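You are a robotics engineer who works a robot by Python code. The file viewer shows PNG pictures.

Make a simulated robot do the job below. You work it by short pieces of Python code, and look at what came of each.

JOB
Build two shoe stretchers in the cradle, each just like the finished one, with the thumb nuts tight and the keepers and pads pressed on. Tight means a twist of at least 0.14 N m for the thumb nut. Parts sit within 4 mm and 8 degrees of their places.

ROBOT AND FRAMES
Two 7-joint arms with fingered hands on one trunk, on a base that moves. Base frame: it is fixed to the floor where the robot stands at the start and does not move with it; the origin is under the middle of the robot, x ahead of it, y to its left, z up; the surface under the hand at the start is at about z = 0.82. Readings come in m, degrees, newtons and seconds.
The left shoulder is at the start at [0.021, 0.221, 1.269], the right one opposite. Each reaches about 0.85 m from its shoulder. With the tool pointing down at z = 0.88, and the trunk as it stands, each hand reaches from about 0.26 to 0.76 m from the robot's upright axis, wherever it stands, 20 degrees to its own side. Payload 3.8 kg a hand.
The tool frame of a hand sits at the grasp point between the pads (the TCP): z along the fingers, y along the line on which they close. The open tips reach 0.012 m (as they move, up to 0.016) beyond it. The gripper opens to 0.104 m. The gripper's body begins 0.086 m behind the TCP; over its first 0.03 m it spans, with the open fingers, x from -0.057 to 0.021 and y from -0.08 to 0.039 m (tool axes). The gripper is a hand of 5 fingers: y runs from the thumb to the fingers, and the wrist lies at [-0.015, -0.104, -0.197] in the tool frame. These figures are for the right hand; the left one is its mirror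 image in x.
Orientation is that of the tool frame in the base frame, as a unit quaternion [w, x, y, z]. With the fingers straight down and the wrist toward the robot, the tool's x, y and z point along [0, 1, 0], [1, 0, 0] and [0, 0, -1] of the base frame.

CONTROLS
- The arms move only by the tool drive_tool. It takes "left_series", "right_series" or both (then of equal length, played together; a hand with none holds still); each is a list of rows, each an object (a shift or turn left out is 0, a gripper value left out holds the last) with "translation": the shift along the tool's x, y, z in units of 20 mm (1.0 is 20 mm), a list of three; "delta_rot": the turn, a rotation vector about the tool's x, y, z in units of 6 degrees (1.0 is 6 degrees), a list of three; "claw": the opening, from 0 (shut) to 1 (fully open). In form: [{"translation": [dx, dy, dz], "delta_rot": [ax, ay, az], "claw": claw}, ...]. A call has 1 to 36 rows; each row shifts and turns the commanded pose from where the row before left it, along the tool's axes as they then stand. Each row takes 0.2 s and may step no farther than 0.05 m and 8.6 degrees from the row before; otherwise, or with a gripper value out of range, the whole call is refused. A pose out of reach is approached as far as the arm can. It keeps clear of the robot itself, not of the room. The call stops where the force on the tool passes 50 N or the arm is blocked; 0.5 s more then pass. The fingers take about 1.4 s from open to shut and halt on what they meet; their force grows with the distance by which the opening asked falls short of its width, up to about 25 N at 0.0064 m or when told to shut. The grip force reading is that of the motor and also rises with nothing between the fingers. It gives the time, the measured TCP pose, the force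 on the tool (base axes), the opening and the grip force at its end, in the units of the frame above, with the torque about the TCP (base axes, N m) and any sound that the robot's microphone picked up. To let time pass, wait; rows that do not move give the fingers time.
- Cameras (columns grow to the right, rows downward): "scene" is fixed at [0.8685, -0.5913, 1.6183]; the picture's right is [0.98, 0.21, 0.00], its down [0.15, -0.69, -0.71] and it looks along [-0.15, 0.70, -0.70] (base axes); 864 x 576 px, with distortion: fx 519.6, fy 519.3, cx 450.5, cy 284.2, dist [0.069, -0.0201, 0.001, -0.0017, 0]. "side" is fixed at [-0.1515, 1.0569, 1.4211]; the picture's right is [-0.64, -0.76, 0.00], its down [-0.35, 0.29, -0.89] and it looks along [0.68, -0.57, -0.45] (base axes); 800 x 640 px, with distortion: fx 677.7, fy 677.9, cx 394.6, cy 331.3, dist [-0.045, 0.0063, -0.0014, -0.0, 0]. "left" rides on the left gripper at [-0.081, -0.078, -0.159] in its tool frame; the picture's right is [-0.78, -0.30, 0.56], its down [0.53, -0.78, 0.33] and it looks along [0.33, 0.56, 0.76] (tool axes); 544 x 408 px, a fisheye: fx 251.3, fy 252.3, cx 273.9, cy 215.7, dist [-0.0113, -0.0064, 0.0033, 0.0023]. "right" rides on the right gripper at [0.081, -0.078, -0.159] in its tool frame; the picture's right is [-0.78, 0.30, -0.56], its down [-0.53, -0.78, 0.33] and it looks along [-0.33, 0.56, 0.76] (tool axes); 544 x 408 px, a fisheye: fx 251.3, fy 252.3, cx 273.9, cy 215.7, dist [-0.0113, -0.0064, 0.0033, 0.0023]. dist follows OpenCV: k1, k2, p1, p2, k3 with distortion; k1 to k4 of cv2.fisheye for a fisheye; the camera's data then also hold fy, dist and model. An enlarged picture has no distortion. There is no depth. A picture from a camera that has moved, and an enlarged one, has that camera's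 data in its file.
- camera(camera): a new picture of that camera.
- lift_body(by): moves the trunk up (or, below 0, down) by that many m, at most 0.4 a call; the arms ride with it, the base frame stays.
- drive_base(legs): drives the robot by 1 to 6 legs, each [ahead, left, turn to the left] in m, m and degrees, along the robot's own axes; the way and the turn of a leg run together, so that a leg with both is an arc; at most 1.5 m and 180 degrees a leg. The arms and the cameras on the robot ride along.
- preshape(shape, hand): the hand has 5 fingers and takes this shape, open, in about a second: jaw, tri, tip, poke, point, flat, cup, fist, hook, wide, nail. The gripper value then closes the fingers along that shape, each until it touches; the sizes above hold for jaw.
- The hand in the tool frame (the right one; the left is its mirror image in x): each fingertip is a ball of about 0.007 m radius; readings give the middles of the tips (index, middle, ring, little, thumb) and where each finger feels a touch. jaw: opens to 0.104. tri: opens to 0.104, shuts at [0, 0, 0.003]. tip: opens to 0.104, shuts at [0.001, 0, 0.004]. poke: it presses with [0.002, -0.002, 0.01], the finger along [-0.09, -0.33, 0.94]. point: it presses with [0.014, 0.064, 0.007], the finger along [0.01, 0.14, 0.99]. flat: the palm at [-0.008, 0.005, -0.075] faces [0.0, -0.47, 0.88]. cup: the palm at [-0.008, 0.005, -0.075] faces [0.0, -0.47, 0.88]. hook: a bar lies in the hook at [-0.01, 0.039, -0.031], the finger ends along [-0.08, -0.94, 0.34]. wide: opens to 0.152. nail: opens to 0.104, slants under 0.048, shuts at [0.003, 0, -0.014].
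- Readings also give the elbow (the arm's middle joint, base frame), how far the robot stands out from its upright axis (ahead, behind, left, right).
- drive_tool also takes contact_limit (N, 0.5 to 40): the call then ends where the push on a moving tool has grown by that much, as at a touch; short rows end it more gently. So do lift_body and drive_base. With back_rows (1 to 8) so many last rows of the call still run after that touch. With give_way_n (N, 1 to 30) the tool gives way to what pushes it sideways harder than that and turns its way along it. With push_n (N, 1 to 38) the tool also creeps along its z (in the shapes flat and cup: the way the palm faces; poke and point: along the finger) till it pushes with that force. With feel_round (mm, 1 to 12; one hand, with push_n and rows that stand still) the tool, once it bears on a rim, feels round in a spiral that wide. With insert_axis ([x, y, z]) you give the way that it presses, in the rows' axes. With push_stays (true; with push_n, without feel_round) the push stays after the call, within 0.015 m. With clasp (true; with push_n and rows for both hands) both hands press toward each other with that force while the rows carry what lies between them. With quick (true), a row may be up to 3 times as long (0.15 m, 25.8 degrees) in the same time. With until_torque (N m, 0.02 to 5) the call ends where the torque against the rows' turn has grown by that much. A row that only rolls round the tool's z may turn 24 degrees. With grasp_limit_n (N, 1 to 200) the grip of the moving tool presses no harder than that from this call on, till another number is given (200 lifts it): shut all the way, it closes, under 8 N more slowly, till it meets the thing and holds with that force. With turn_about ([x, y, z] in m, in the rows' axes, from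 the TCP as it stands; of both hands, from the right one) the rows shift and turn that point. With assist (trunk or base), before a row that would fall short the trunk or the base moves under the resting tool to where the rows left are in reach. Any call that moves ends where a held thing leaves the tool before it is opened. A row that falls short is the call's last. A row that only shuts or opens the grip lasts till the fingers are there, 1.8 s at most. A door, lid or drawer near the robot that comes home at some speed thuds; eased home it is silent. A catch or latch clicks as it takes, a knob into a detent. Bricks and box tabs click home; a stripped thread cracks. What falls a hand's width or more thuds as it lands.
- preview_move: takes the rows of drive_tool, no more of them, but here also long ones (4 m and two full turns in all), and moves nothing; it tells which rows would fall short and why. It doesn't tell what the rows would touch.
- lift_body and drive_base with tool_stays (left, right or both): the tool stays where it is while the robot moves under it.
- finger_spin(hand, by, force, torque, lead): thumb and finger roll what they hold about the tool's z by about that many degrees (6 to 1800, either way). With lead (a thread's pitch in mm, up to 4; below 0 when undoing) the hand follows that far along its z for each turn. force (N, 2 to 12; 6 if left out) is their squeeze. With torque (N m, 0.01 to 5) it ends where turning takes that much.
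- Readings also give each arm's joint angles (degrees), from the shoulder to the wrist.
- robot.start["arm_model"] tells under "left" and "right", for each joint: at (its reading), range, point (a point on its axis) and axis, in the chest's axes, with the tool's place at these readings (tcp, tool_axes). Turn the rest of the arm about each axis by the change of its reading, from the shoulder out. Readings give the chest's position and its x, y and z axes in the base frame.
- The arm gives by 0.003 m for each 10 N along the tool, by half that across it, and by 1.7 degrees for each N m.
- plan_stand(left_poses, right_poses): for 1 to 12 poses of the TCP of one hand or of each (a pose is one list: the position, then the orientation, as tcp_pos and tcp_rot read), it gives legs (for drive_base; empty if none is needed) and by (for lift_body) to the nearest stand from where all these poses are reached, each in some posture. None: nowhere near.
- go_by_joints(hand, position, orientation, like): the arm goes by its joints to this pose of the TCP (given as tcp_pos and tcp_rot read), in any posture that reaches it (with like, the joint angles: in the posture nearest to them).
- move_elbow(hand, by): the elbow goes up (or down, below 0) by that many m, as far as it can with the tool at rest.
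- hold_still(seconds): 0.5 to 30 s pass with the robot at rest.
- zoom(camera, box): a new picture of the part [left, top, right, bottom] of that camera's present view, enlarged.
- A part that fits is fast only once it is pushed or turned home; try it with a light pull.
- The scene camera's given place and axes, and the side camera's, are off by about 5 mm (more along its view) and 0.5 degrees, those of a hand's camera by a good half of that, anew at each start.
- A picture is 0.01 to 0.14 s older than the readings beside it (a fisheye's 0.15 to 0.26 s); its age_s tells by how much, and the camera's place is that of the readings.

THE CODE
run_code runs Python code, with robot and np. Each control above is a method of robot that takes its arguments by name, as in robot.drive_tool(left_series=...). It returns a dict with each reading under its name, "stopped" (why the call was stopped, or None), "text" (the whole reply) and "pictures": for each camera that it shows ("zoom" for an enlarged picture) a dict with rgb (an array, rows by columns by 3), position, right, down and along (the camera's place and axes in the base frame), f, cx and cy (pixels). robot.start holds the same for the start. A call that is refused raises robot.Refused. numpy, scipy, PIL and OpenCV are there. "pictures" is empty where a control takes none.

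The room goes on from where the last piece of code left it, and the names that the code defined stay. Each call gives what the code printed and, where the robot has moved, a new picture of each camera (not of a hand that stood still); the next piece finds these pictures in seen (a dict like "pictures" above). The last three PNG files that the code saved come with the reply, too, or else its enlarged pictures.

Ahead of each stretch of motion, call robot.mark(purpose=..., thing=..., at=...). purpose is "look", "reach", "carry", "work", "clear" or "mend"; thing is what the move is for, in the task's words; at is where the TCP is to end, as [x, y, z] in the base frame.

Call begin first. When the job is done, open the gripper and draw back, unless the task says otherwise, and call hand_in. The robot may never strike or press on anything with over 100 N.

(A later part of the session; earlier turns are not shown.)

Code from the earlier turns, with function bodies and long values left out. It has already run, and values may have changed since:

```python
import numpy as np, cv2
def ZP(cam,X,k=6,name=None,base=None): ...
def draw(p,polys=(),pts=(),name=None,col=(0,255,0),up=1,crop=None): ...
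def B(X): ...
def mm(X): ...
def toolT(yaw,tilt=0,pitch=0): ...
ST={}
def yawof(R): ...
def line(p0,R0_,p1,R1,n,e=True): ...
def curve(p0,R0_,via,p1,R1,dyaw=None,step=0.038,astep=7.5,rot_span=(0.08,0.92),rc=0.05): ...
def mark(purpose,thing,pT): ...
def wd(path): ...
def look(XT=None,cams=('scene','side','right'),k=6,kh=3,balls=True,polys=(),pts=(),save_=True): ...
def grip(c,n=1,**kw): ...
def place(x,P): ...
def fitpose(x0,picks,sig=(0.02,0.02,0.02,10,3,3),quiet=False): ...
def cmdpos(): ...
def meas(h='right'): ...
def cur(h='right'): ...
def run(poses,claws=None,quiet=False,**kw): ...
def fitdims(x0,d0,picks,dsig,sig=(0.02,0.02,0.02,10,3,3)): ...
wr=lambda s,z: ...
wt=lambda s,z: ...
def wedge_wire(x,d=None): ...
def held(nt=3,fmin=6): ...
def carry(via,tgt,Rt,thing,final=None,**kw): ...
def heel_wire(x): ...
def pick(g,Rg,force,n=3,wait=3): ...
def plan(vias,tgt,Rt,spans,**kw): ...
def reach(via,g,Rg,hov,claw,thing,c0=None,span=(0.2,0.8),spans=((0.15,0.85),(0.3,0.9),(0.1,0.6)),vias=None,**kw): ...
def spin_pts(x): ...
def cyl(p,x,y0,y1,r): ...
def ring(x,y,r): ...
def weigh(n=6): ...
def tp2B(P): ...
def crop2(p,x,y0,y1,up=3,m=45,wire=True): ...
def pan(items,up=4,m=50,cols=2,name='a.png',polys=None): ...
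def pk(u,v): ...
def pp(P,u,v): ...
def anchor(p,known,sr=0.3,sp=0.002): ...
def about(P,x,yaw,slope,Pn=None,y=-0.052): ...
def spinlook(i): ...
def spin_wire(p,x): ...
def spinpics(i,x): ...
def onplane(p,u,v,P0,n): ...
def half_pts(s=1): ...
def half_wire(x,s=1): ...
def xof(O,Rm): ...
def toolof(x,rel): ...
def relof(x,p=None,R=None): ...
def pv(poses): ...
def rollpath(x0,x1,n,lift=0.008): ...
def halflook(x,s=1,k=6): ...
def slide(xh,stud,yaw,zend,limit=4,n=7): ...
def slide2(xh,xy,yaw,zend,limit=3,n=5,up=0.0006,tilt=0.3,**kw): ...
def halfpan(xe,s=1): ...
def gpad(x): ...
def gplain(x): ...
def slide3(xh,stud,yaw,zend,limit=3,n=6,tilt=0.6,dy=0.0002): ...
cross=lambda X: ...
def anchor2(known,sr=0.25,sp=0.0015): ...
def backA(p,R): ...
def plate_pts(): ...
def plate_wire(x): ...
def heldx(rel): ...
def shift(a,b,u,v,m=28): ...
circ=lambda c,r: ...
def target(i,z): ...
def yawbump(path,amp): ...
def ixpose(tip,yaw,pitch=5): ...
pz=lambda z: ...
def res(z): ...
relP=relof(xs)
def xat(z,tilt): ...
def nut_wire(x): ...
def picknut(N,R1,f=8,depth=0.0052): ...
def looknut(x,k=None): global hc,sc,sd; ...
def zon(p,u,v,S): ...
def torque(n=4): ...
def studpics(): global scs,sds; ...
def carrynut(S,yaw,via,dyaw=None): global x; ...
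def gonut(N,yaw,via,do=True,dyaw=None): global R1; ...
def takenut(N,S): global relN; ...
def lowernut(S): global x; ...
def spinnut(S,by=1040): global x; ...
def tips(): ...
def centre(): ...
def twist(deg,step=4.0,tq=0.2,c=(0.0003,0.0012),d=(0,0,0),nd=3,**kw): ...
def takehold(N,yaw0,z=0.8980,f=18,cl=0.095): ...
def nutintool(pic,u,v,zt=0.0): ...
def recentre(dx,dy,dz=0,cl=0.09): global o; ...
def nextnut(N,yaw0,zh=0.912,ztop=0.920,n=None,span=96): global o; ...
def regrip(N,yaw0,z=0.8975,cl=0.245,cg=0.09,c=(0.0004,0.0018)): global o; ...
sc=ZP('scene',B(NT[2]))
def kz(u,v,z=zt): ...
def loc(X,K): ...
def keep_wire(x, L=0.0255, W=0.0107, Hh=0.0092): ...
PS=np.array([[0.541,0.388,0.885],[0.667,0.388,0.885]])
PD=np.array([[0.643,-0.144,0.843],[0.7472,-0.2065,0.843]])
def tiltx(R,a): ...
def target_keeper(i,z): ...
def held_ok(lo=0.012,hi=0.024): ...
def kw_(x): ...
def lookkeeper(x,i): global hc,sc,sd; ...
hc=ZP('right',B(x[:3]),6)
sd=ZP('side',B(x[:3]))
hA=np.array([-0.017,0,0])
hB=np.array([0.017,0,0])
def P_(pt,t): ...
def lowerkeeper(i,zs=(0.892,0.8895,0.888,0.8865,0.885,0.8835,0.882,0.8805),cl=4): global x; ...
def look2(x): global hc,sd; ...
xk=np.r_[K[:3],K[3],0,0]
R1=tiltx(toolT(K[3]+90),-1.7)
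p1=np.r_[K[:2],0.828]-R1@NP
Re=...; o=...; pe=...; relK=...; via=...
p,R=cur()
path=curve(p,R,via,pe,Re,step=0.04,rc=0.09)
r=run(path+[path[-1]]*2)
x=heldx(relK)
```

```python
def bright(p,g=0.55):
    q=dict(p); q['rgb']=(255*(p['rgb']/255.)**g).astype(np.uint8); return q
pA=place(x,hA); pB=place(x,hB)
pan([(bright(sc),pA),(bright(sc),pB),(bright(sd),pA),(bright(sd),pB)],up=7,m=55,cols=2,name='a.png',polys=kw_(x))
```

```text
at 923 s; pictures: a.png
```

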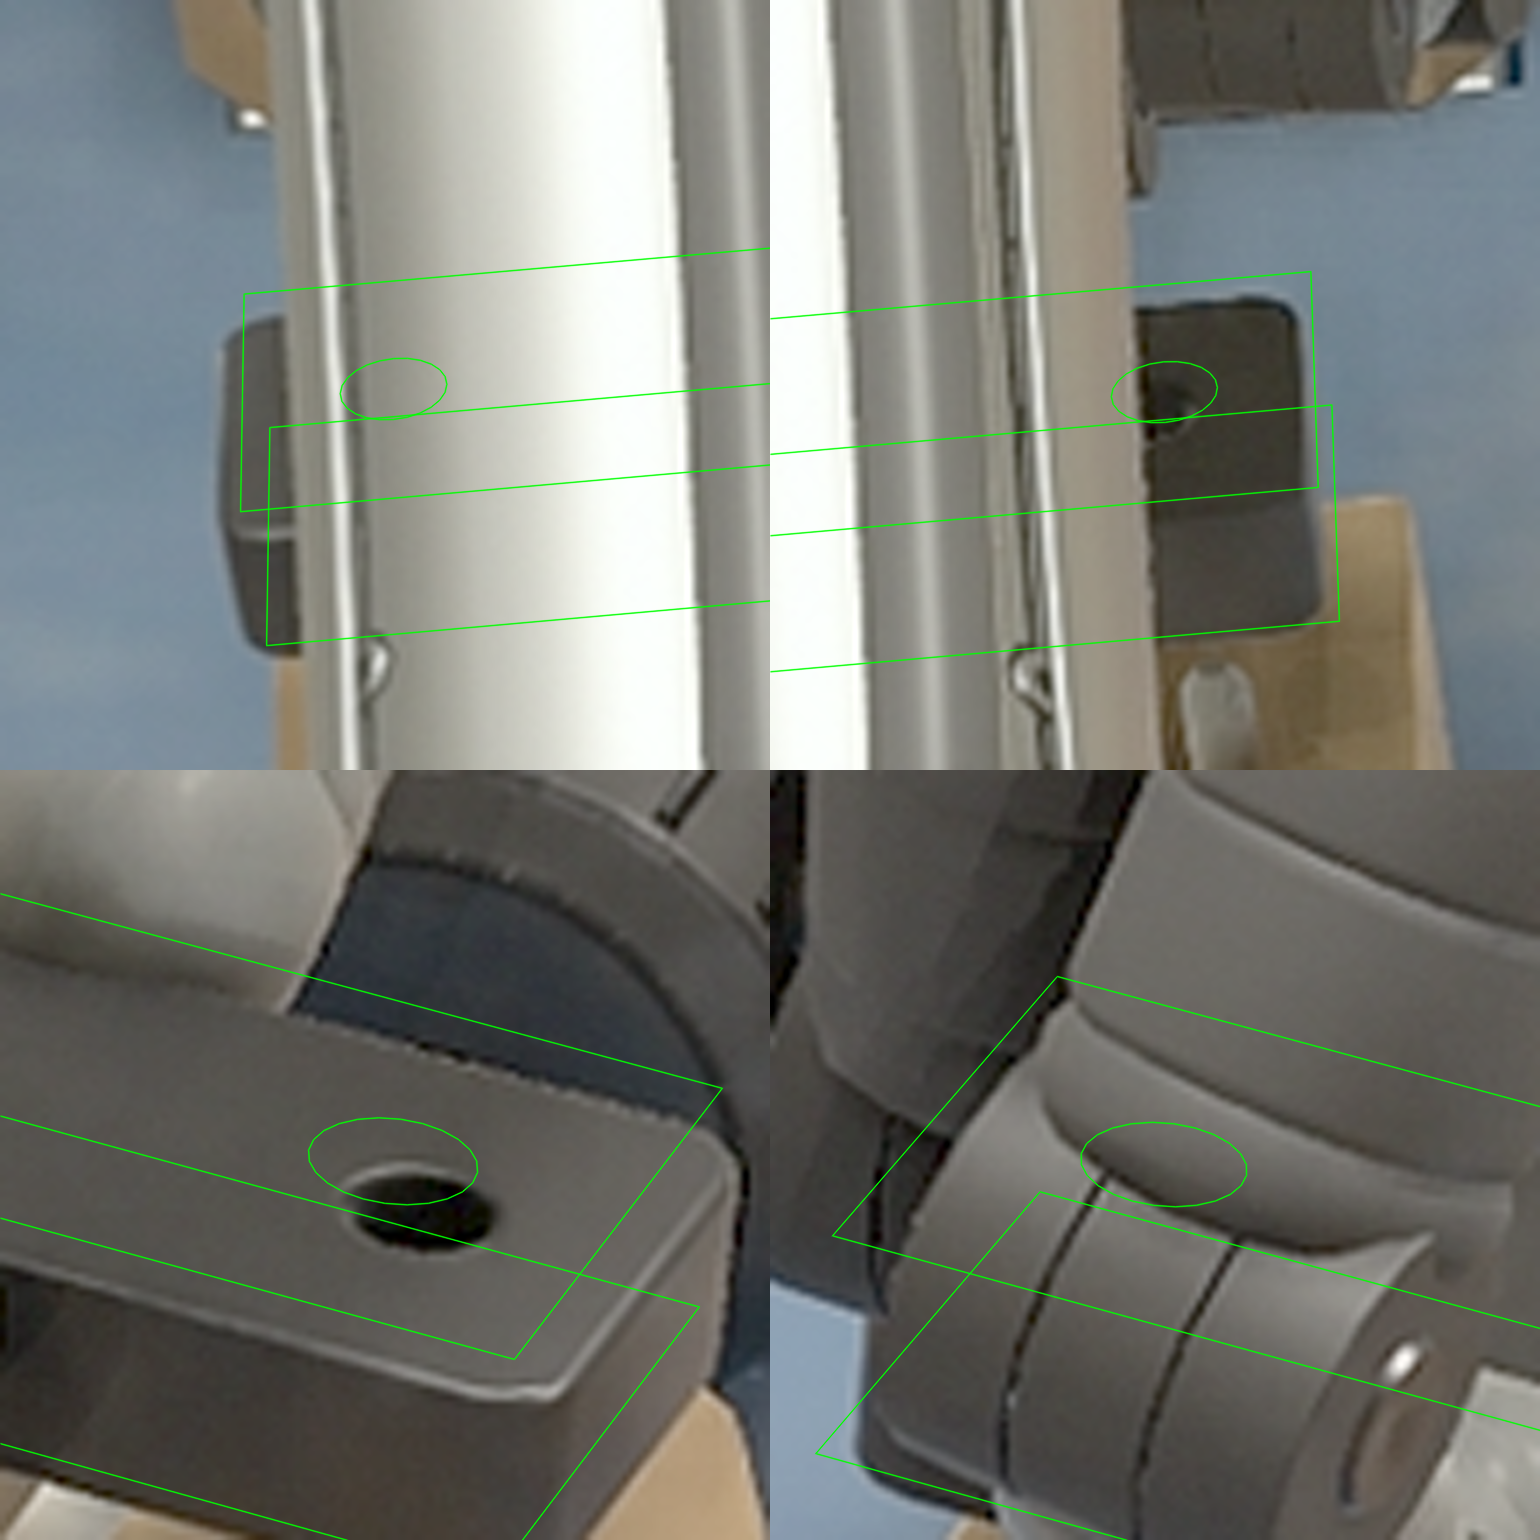

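```python
xf=fitpose(x,[P_(hA,pk(424,1210)),P_(hB,pk(1147,411)),P_(hA,pk(376,407))],sig=(0.01,0.01,0.01,0.3,0.3,0.3))
print(mm(target_keeper(0,0.896)[:3]),target_keeper(0,0.896)[3])
assert np.linalg.norm(xf[:3]-x[:3])<0.004
relK=relof(xf)
r=lowerkeeper(0)
look2(x)
```

```text
pose [511.9 191.1 895.5] [-0.7  -0.08 -0.01] res [-0.5 -0.1 -0.4  0.1 -0.3  0.2]
[513.4 188.8 896. ] -0.6875201138839088
t 924.8 stop: None | tcp [517.6 189.7 865.2] yaw 89.3 lean [-1.7 -0. ] F [-0.5  0.3  0.4] M [-0.03  0.    0.02] w 0.0167 g 6.9
   q [-3.4, 50.5, 0.5, 128.5, 53.0, -66.7, -1.4] elbow [ 0.495 -0.24   0.992] chest z 1.1833
   > right_touch: [[0.0004, 0.0117, -0.0112], -, -, -, [0.0012, -0.0116, -0.0116]]
   > right joints allow a turn about the tool's z of: [110.0, -190.0]
[513.6 188.5 880.5] [-0.69 -0.01 -0.  ]
at 925 s; pictures: scene, right, side, a.png, b.png
```

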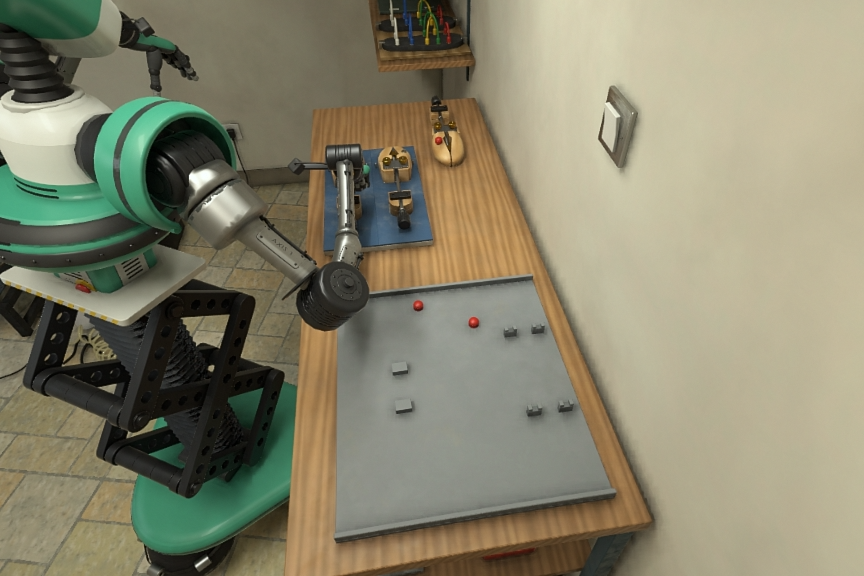

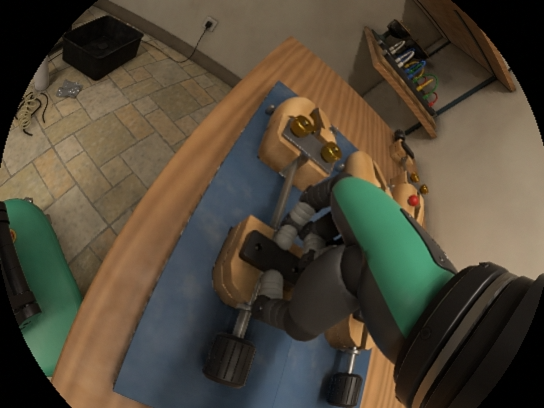

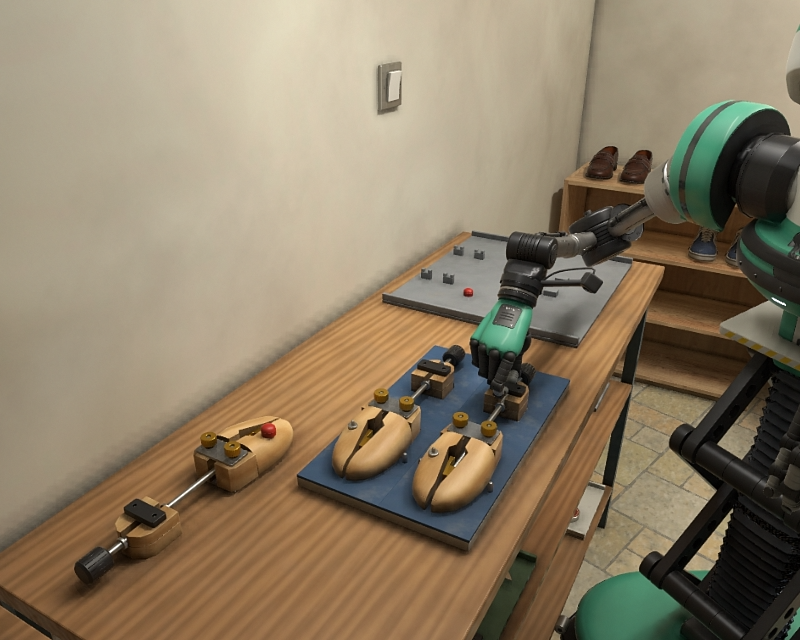

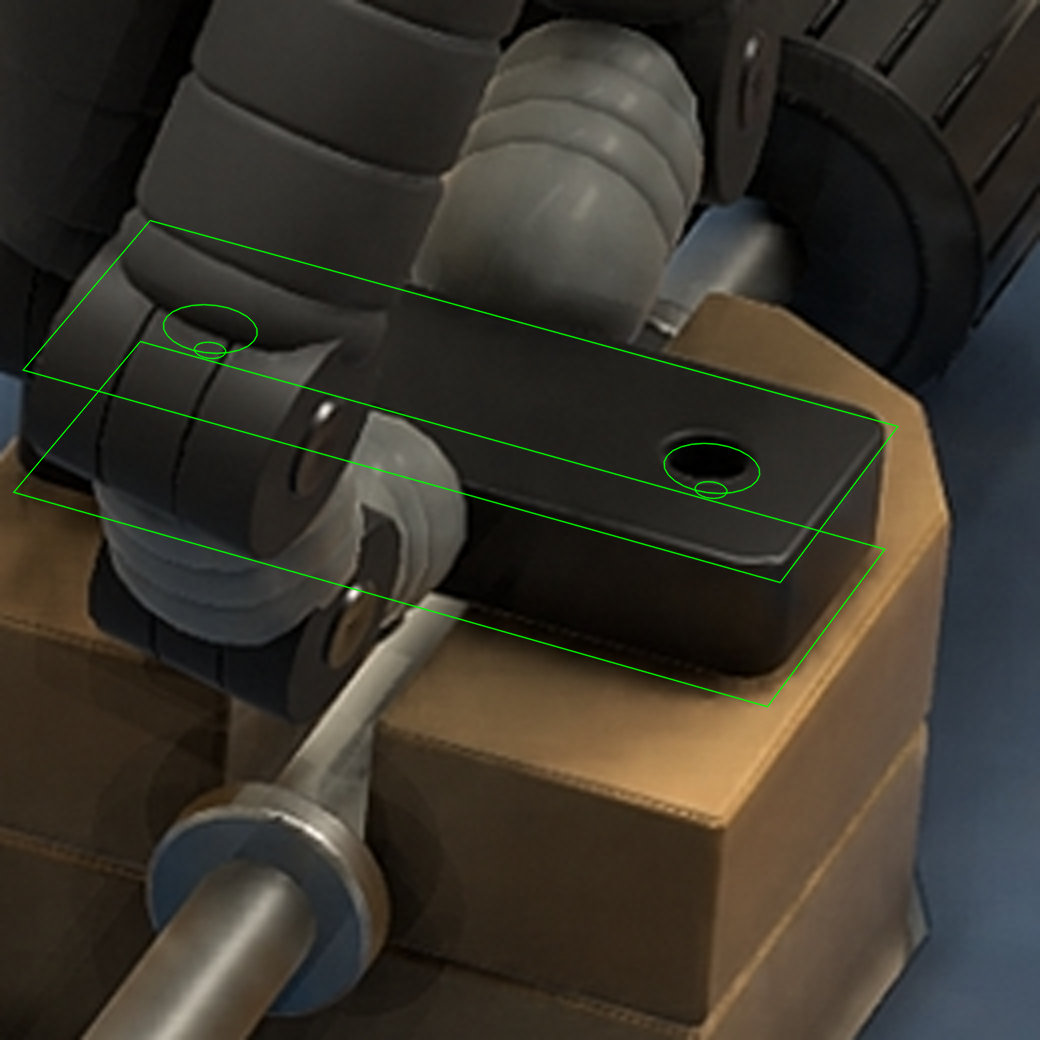

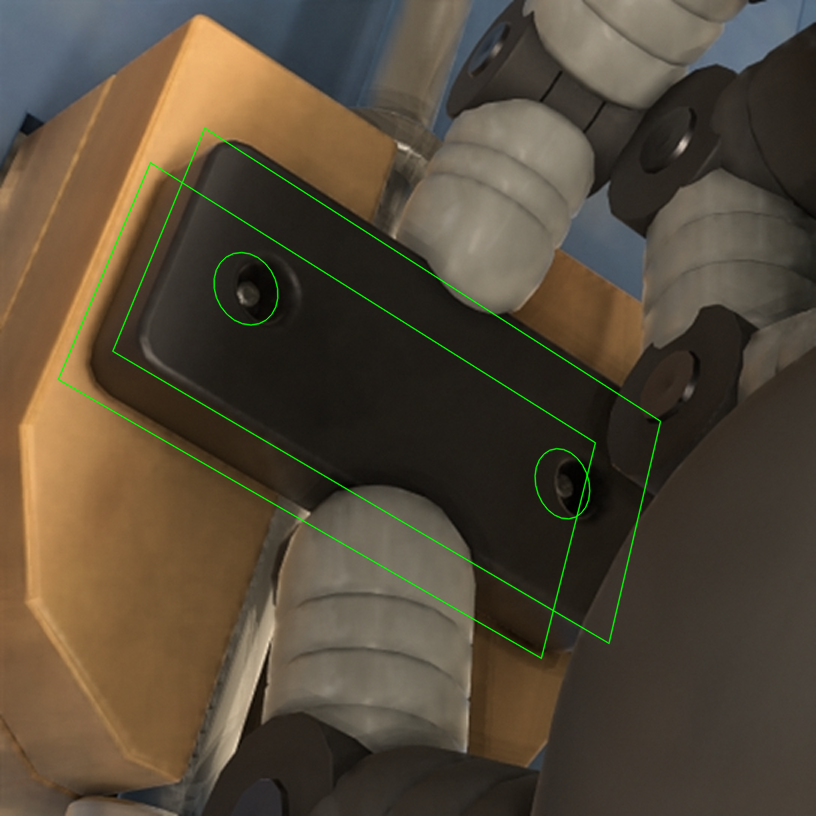

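```python
def pad_wire(x):
    # x: centre of the pad's underside
    a=np.linspace(0,2*np.pi,37)
    return [place(x,np.c_[r*np.cos(a),r*np.sin(a),z+0*a]) for r,z in ((0.0103,0),(0.0104,0.0078),(0.0096,0.011),(0.0005,0.0165))]
def pw_(x): return [B(w) for w in pad_wire(x)]
NP=np.array([0.0015,-0.0004,-0.0065])
def gopad(j,yaw,via,rise=0.02,cl0=0.27):
    global xp,p1,R1,o
    p,R=cur(); xp=np.r_[PD[j,:2],0.828,0,0,0]
    R1=tiltx(toolT(yaw),-1.7); p1=np.r_[PD[j,:2],0.828]-R1@NP; ph=p1+[0,0,0.022]
    q=p+[0,0,rise]
    path=[(p+[0,0,0.003],R),(p+[0,0,0.01],R),(q,R)]+curve(q,R,[p+[0.008,-0.015,rise+0.025]]+via+[[ph[0]-0.005,ph[1]+0.02,0.885]],ph,R1,step=0.045,rc=0.09)
    ok=pv(path+[(p1,R1)]); print(len(path),min(wd(path)),max(wd(path)))
    if ok:
        mark('clear',THING,q)
        r=run([(p+[0,0,0.0005],R)]*2,[cl0,cl0])
        mark('reach','pad',p1)
        r=run(path+[path[-1]]*2,[cl0,cl0]+[0.31]*len(path),grasp_limit_n=5)
        o=look(xp[:3]+[0,0,0.01],cams=('scene','side','right'),kh=5,polys=pad_wire(xp))
THING='keeper'
gopad(1,60,[[0.63,0.02,0.925]])
```

```text
preview(19): every row is in reach
17 0.3 0.47
t 926.4 stop: None | tcp [517.6 189.7 865.6] yaw 89.3 lean [-1.7 -0. ] F [0.8 0.2 1.3] M [-0.02  0.01  0.01] w 0.0287 g 0.1
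   q [-3.3, 50.5, 0.4, 128.5, 53.0, -66.8, -1.4] elbow [ 0.495 -0.241  0.992] chest z 1.1833
   > right_touch: [-, -, -, -, [-0.0015, -0.0258, -0.007]]
   > right joints allow a turn about the tool's z of: [110.0, -190.0]
t 930.9 stop: None | tcp [ 749.1 -204.2  842.5] yaw 60.1 lean [-1.8  0.1] F [ 0.1 -0.3 -0.3] M [0.01 0.04 0.  ] w 0.0329 g 0.0
   q [-31.4, 31.3, 69.2, 94.0, 78.2, -78.6, -52.7] elbow [ 0.384 -0.331  0.984] chest z 1.1829
   > right_mean force: [-0.05, -0.07, -0.19]
   > right joints allow a turn about the tool's z of: [270.0, -140.0]
at 931 s; pictures: scene, right, side, a.png, b.png, c.png
```

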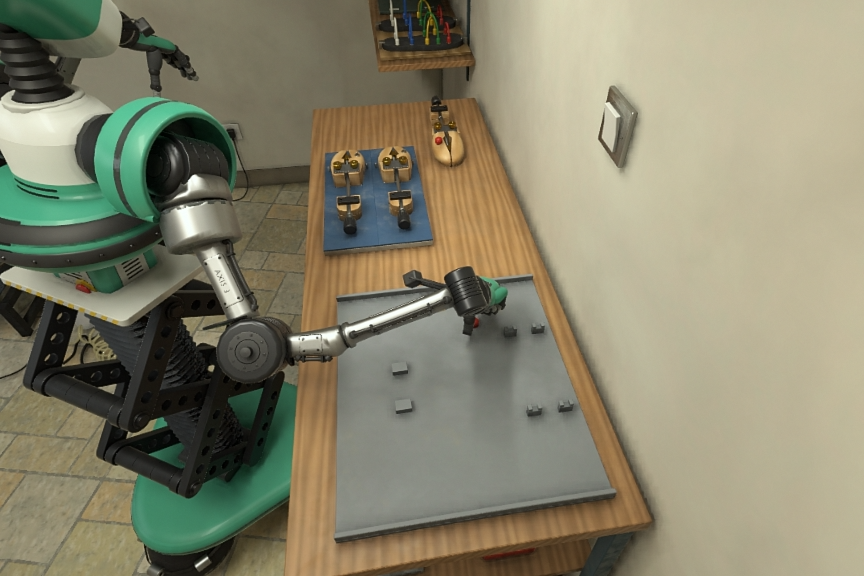

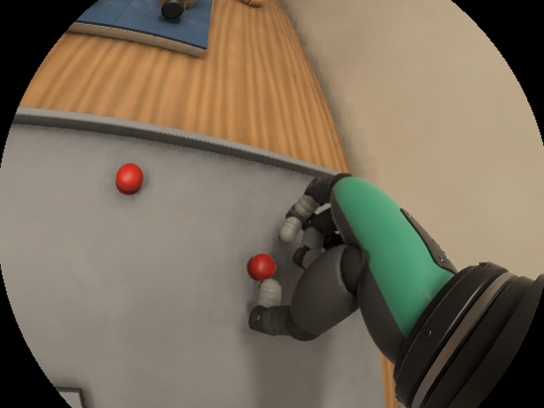

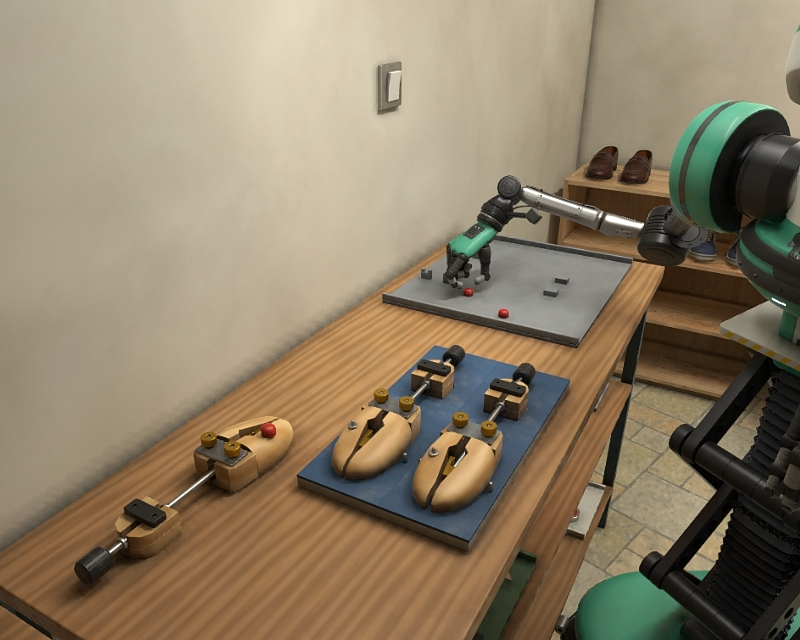

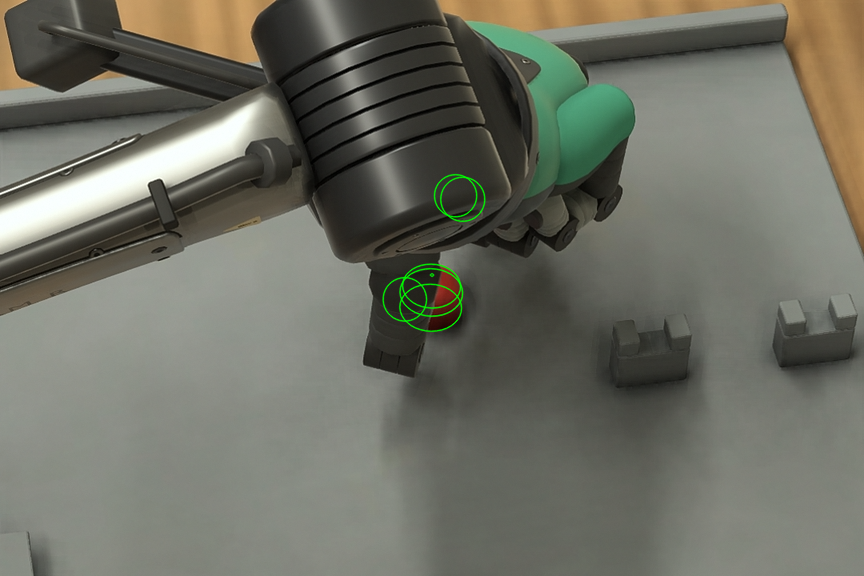

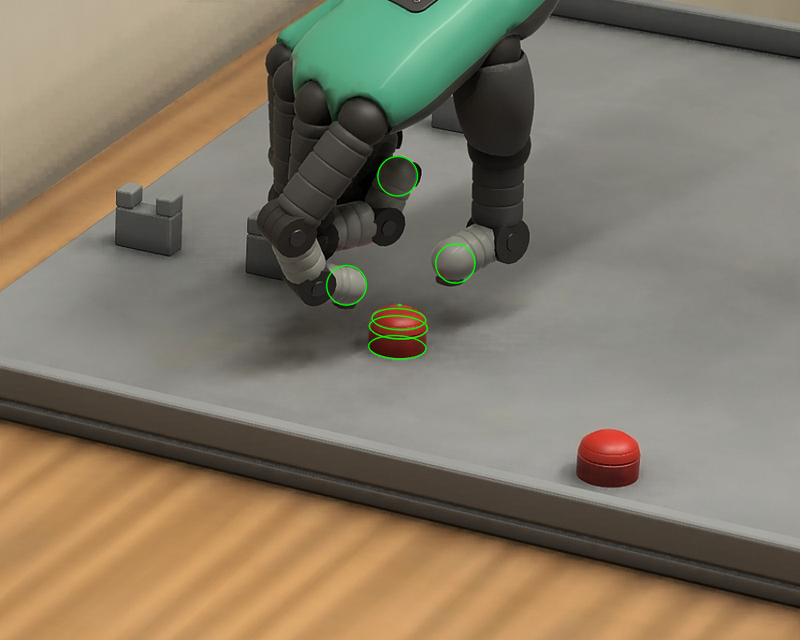

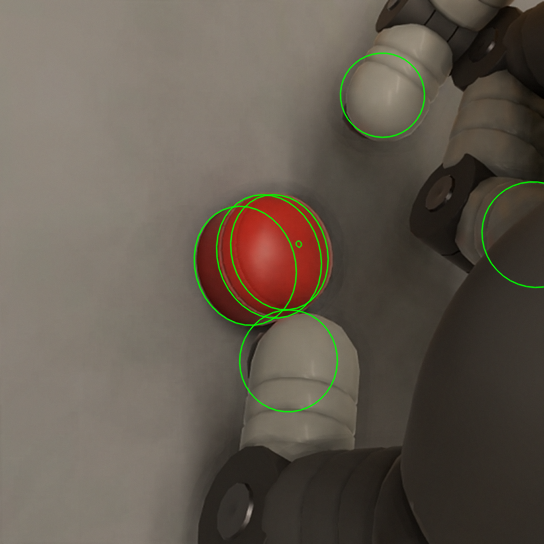

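```python
NP=np.array([0.002,-0.0004,-0.0065])
def pickpad():
    global o,relP
    p,R=cur(); p1=np.r_[xp[:2],0.828]-R1@NP
    r=run(line(p,R,p1+[0,0,0.003],R1,4)+[(p1+[0,0,0.001],R1),(p1-[0,0,0.001],R1),(p1-[0,0,0.0025],R1)],contact_limit=3)
    if cur()[0][2]<0.8235:
        r=grip(0,2,grasp_limit_n=5,push_n=2.8)
        print(np.round(np.array(ST['right_fingertips'])*1000,1)[[0,4]])
    o=look(xp[:3]+[0,0,0.008],cams=('side','right'),kh=6,polys=pad_wire(xp))
    pan([(o['side'],xp[:3]+[0,0,0.008])],up=7,m=70,cols=1,name='c.png',polys=pw_(xp))
    relP=relof(xp)
pickpad()
```

```text
t 932.9 stop: stopped in row 7 (right hand): the force on the tool changed by as much as was asked; the commanded pose now lies on the row's line, as far along as the tool got | tcp [ 749.3 -204.9  821.1] yaw 60.0 lean [-1.7  0. ] F [ 0.3 -1.1  1.2] M [-0.06  0.01 -0.03] w 0.0332 g 0.0
   q [-30.6, 30.5, 67.1, 92.3, 76.9, -76.5, -54.0] elbow [ 0.383 -0.328  0.978] chest z 1.1829
   > right_touch: [-, -, -, -, [0.0003, -0.0257, -0.0084]]
   > right joints allow a turn about the tool's z of: [270.0, -130.0]
   > stopped in row 7 (right hand): the force on the tool changed by as much as was asked; the commanded pose now lies on the row's line, as far along as the tool got
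t 934.8 stop: None | tcp [ 749.4 -204.9  821.2] yaw 60.0 lean [-1.6  0. ] F [-0.7 -1.2  4.1] M [ 0.06 -0.06  0.  ] w 0.0164 g 4.7
   q [-30.5, 30.5, 67.1, 92.1, 77.0, -76.5, -54.3] elbow [ 0.383 -0.328  0.978] chest z 1.1829
   > right_mean force: [0.38, -1.55, 3.32]
   > right_touch: [[0.0038, 0.01, -0.0123], -, -, -, [0.0028, -0.0111, -0.015]]
   > right joints allow a turn about the tool's z of: [270.0, -130.0]
[[  3.   15.  -13.7]
 [  3.2 -16.4 -16.7]]
at 935 s; pictures: scene, right, side, a.png, b.png, c.png
```

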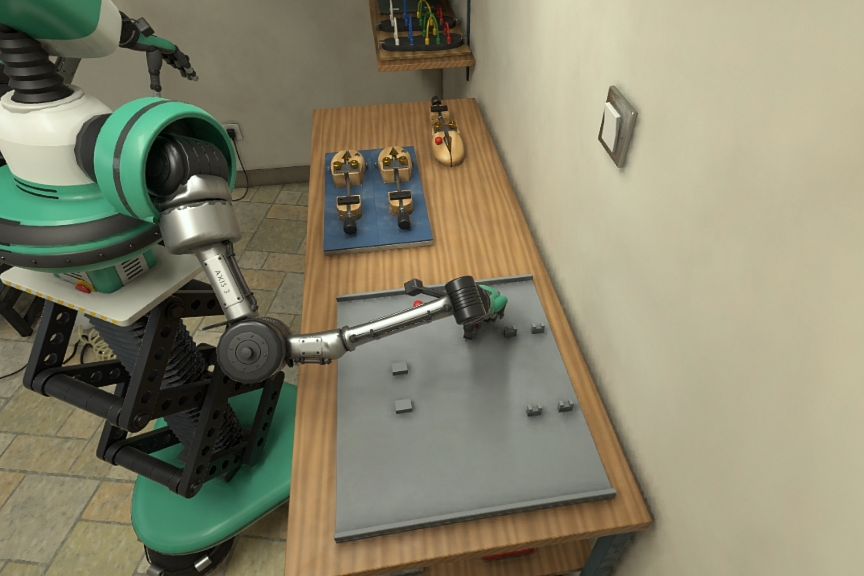

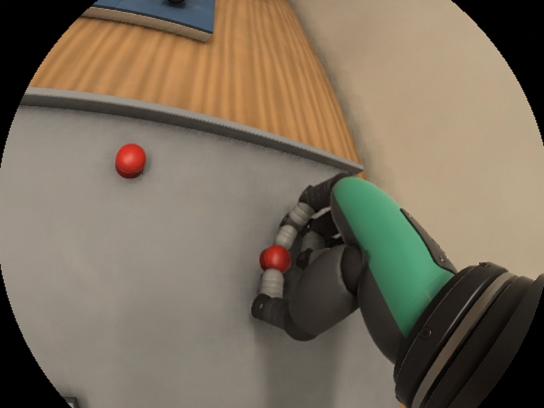

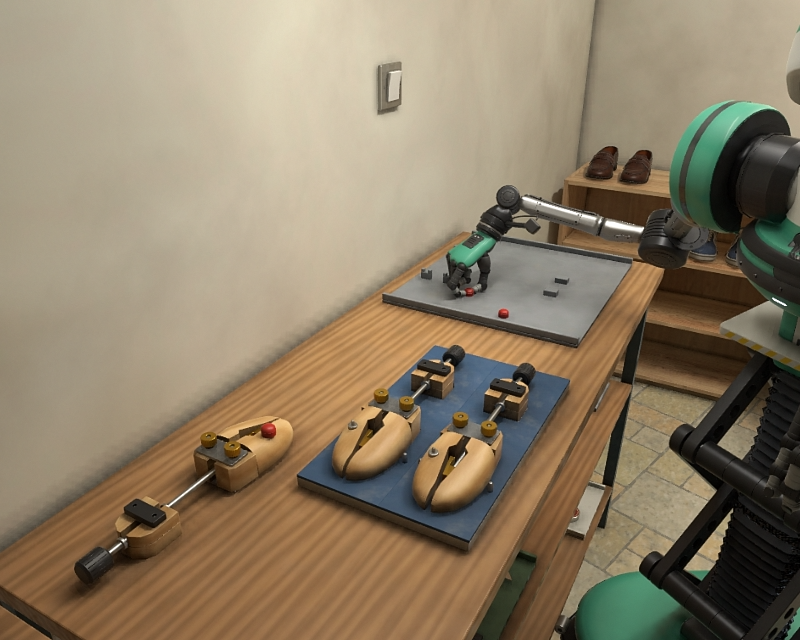

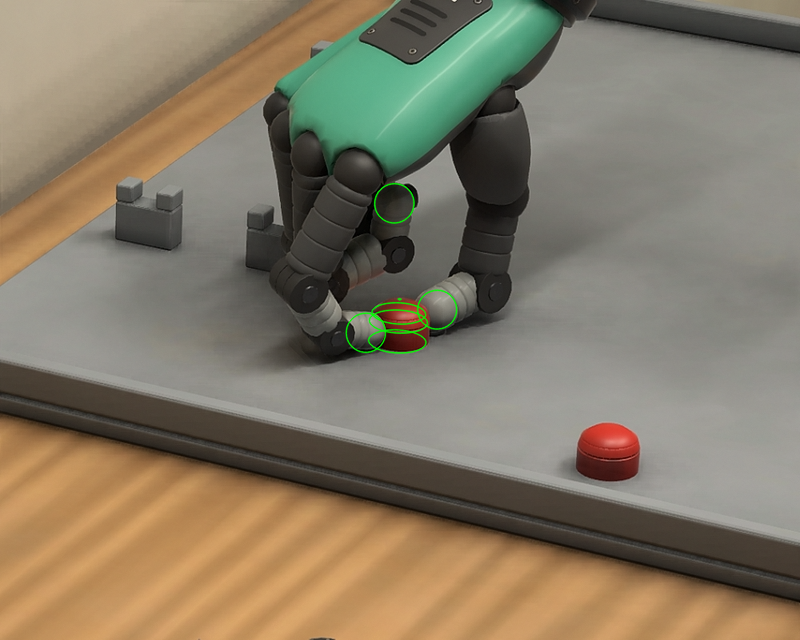

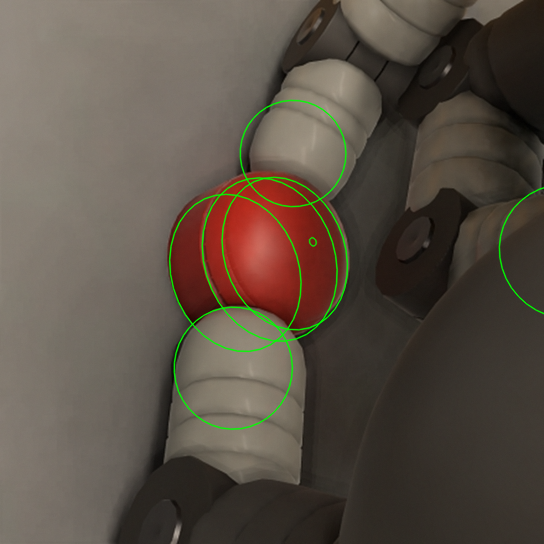

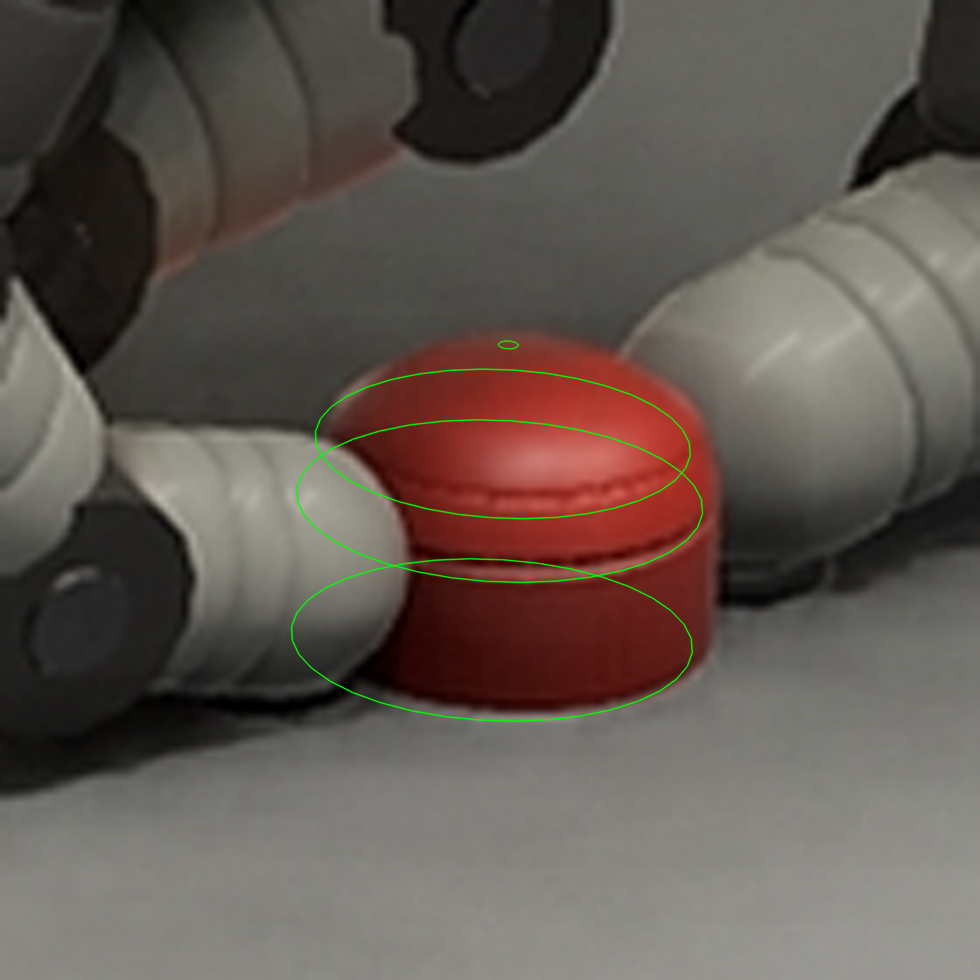

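```python
xp[:2]+=[-0.0006,-0.001]; relP=relof(xp)
def padtarget(i,z,yaw):
    Rt=toolT(yaw); p,R=cur()
    # keep the pad upright: turn it about the vertical only
    x=heldx(relP); return np.r_[PS[i,:2],z,x[3]+yaw-yawof(R),0,0]
xt=padtarget(1,0.8935,102); pe,Re=toolof(xt,relP)
p,R=cur(); q=p+[0,0,0.028]
via=[[0.745,-0.17,0.90],[0.72,0.1,0.945],[0.69,0.30,0.945],[pe[0]+0.003,pe[1]-0.01,0.925]]
path=curve(q,R,via,pe,Re,step=0.04,rc=0.07)
ok=pv([(p+[0,0,0.008],R),(q,R)]+path+[(pe-[0,0,0.016],Re)]); print(len(path),wd(path)); print(mm(np.array([a for a,b in path[-7:]])))
if ok:
    mark('carry','pad',pe-[0,0,0.014])
    r=run([(p+[0,0,0.004],R),(p+[0,0,0.011],R),(p+[0,0,0.019],R),(q,R)])
    x=heldx(relP); o=look(x[:3]+[0,0,0.008],cams=('side','right'),kh=6,polys=pad_wire(x))
    pan([(o['side'],x[:3]+[0,0,0.008])],up=7,m=70,cols=1,name='c.png',polys=pw_(x))
```

```text
preview(25): every row is in reach
21 [0.46 0.45 0.43 0.43 0.42 0.41 0.41 0.41 0.42 0.42 0.43 0.45 0.46 0.48 0.5  0.52 0.54 0.56 0.57 0.58 0.58]
[[695.2 263.8 944.4]
 [689.5 296.9 942.1]
 [683.5 327.2 937.8]
 [677.4 353.8 930.8]
 [672.4 374.8 919.2]
 [669.5 386.1 902.4]
 [668.2 390.2 886.7]]
t 936.0 stop: None | tcp [ 749.5 -204.5  849.2] yaw 59.9 lean [-1.6  0.1] F [0.9 0.9 0.8] M [ 0.02  0.   -0.03] w 0.0158 g 4.7
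   q [-31.7, 31.7, 69.8, 94.8, 77.8, -79.2, -51.4] elbow [ 0.384 -0.328  0.986] chest z 1.1829
   > right_touch: [[0.0035, 0.01, -0.0139], -, -, -, [0.003, -0.0105, -0.0151]]
   > right joints allow a turn about the tool's z of: [270.0, -140.0]
at 936 s; pictures: scene, right, side, a.png, b.png, c.png
```

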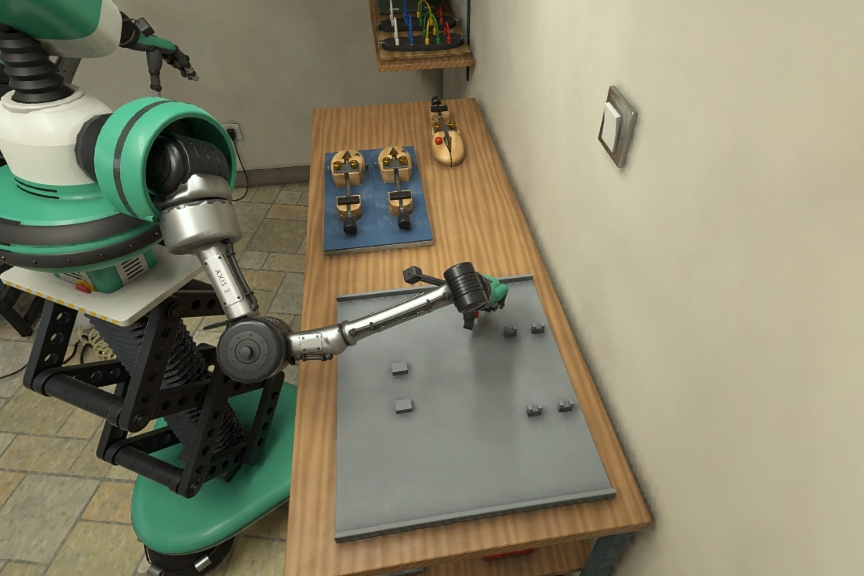

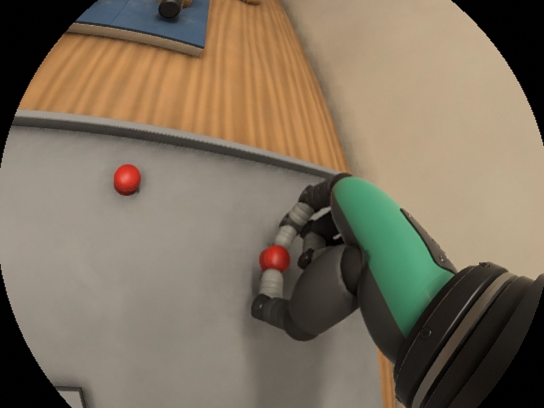

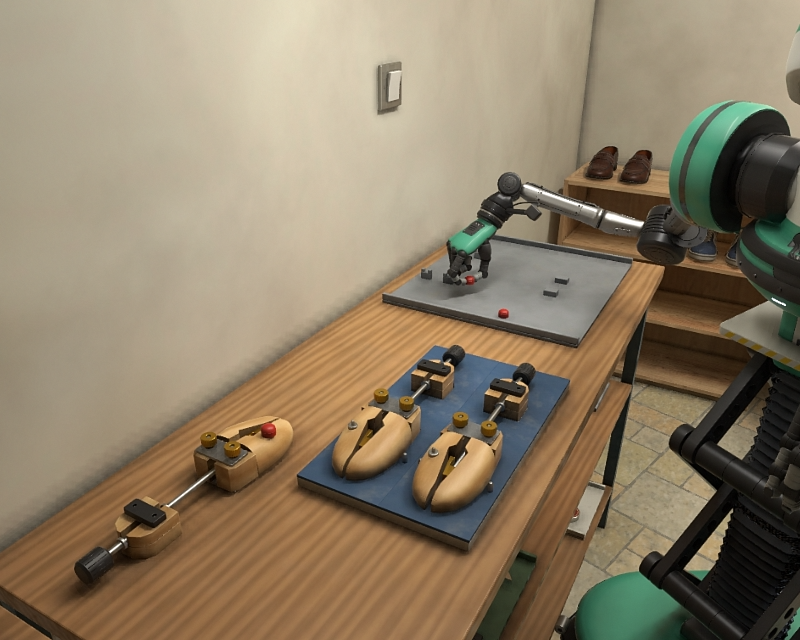

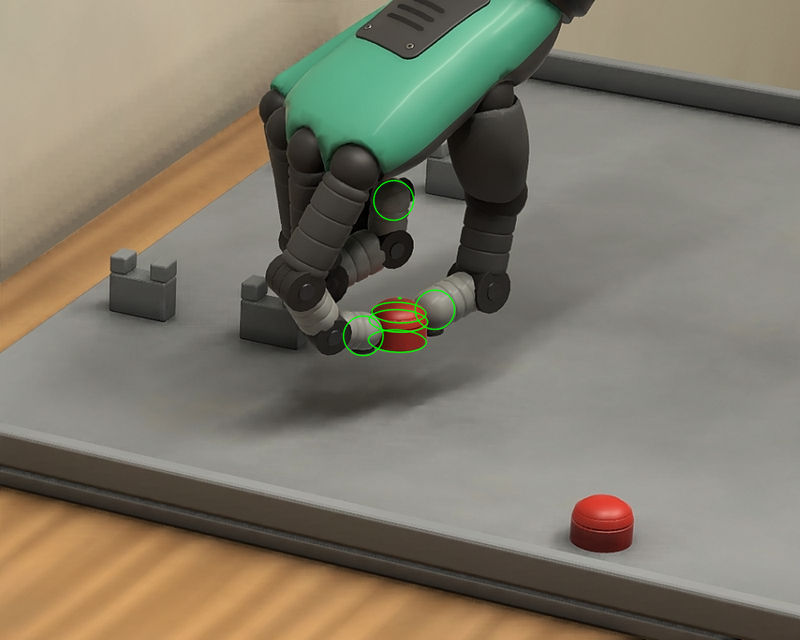

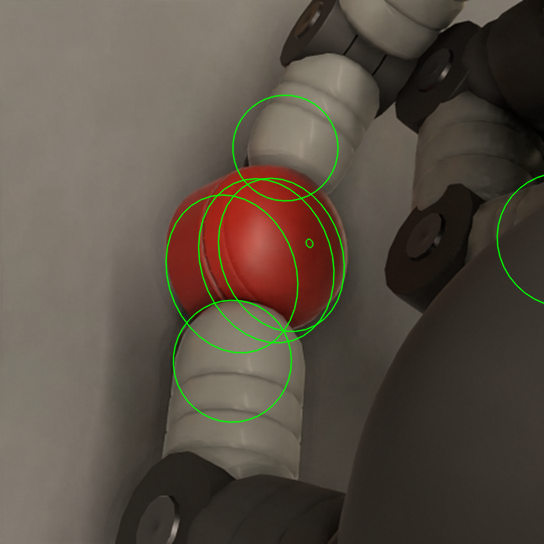

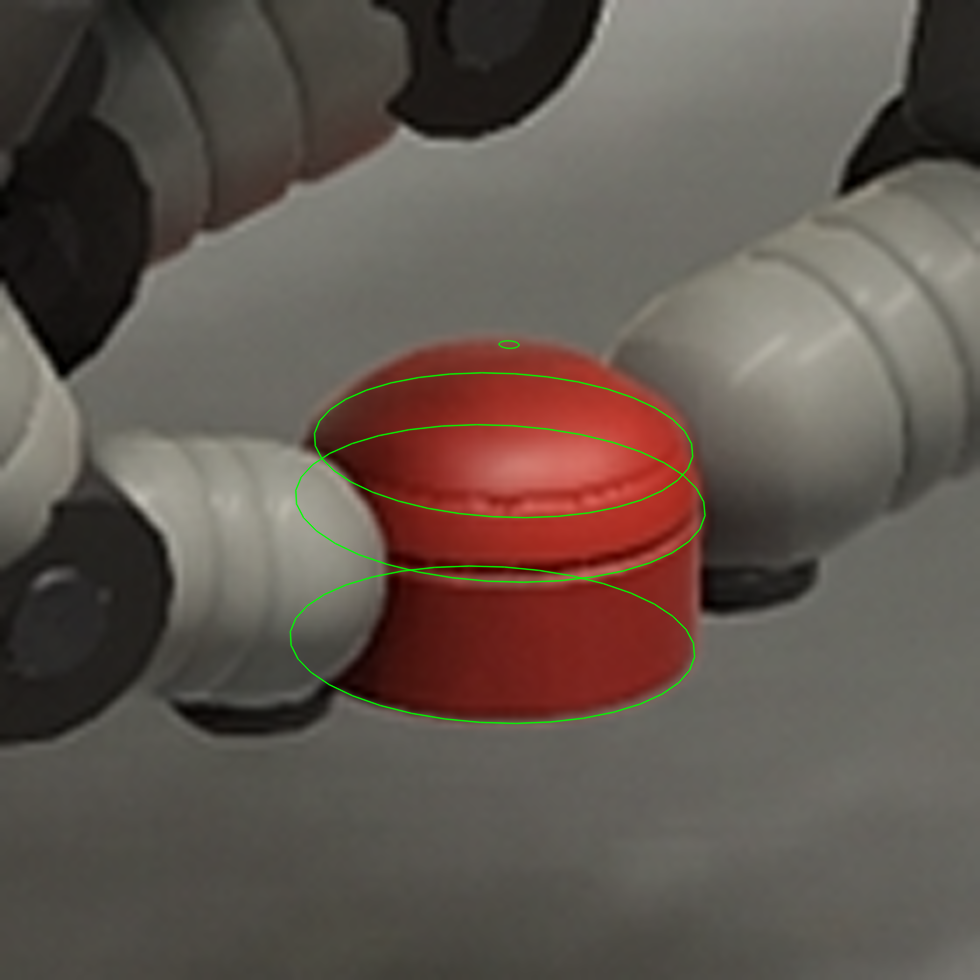

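```python
p,R=cur()
path=curve(p,R,via,pe,Re,step=0.04,rc=0.07)
r=run(path+[path[-1]]*2)
def lookpad(x,i):
    global sc,sd,hc
    c=x[:3]+[0,0,0.002]
    sc=ZP('scene',B(c)); sd=ZP('side',B(c)); hc=ZP('right',B(c),6)
    W=pw_(x)+[circ(PS[i],0.0012),circ(PS[i]-[0,0,0.0075],0.007)]
    pan([(sc,c),(sd,c)],up=4,m=95,cols=2,name='a.png',polys=W); draw(hc,W,name='b.png',up=1.5)
x=heldx(relP); print(mm(x[:3]),x[3:]); lookpad(x,1)
```

```text
t 940.7 stop: None | tcp [669.7 391.  885.4] yaw 102.1 lean [-1.7 -0. ] F [ 0.7 -0.2 -1.1] M [-0.02 -0.   -0.03] w 0.0145 g 4.6
   q [61.8, 29.9, -31.9, 53.4, 68.4, -69.0, -42.7] elbow [0.538 0.004 1.053] chest z 1.1835
   > right_mean force: [-0.24, -0.13, -0.16]
   > right_touch: [[0.0023, 0.0098, -0.0138], -, -, -, [0.0029, -0.011, -0.0139]]
   > right joints allow a turn about the tool's z of: [130.0, -20.0]
[668.4 388.7 892.2] [42.1251 -0.0205 -0.065 ]
at 941 s; pictures: scene, right, side, a.png, b.png
```

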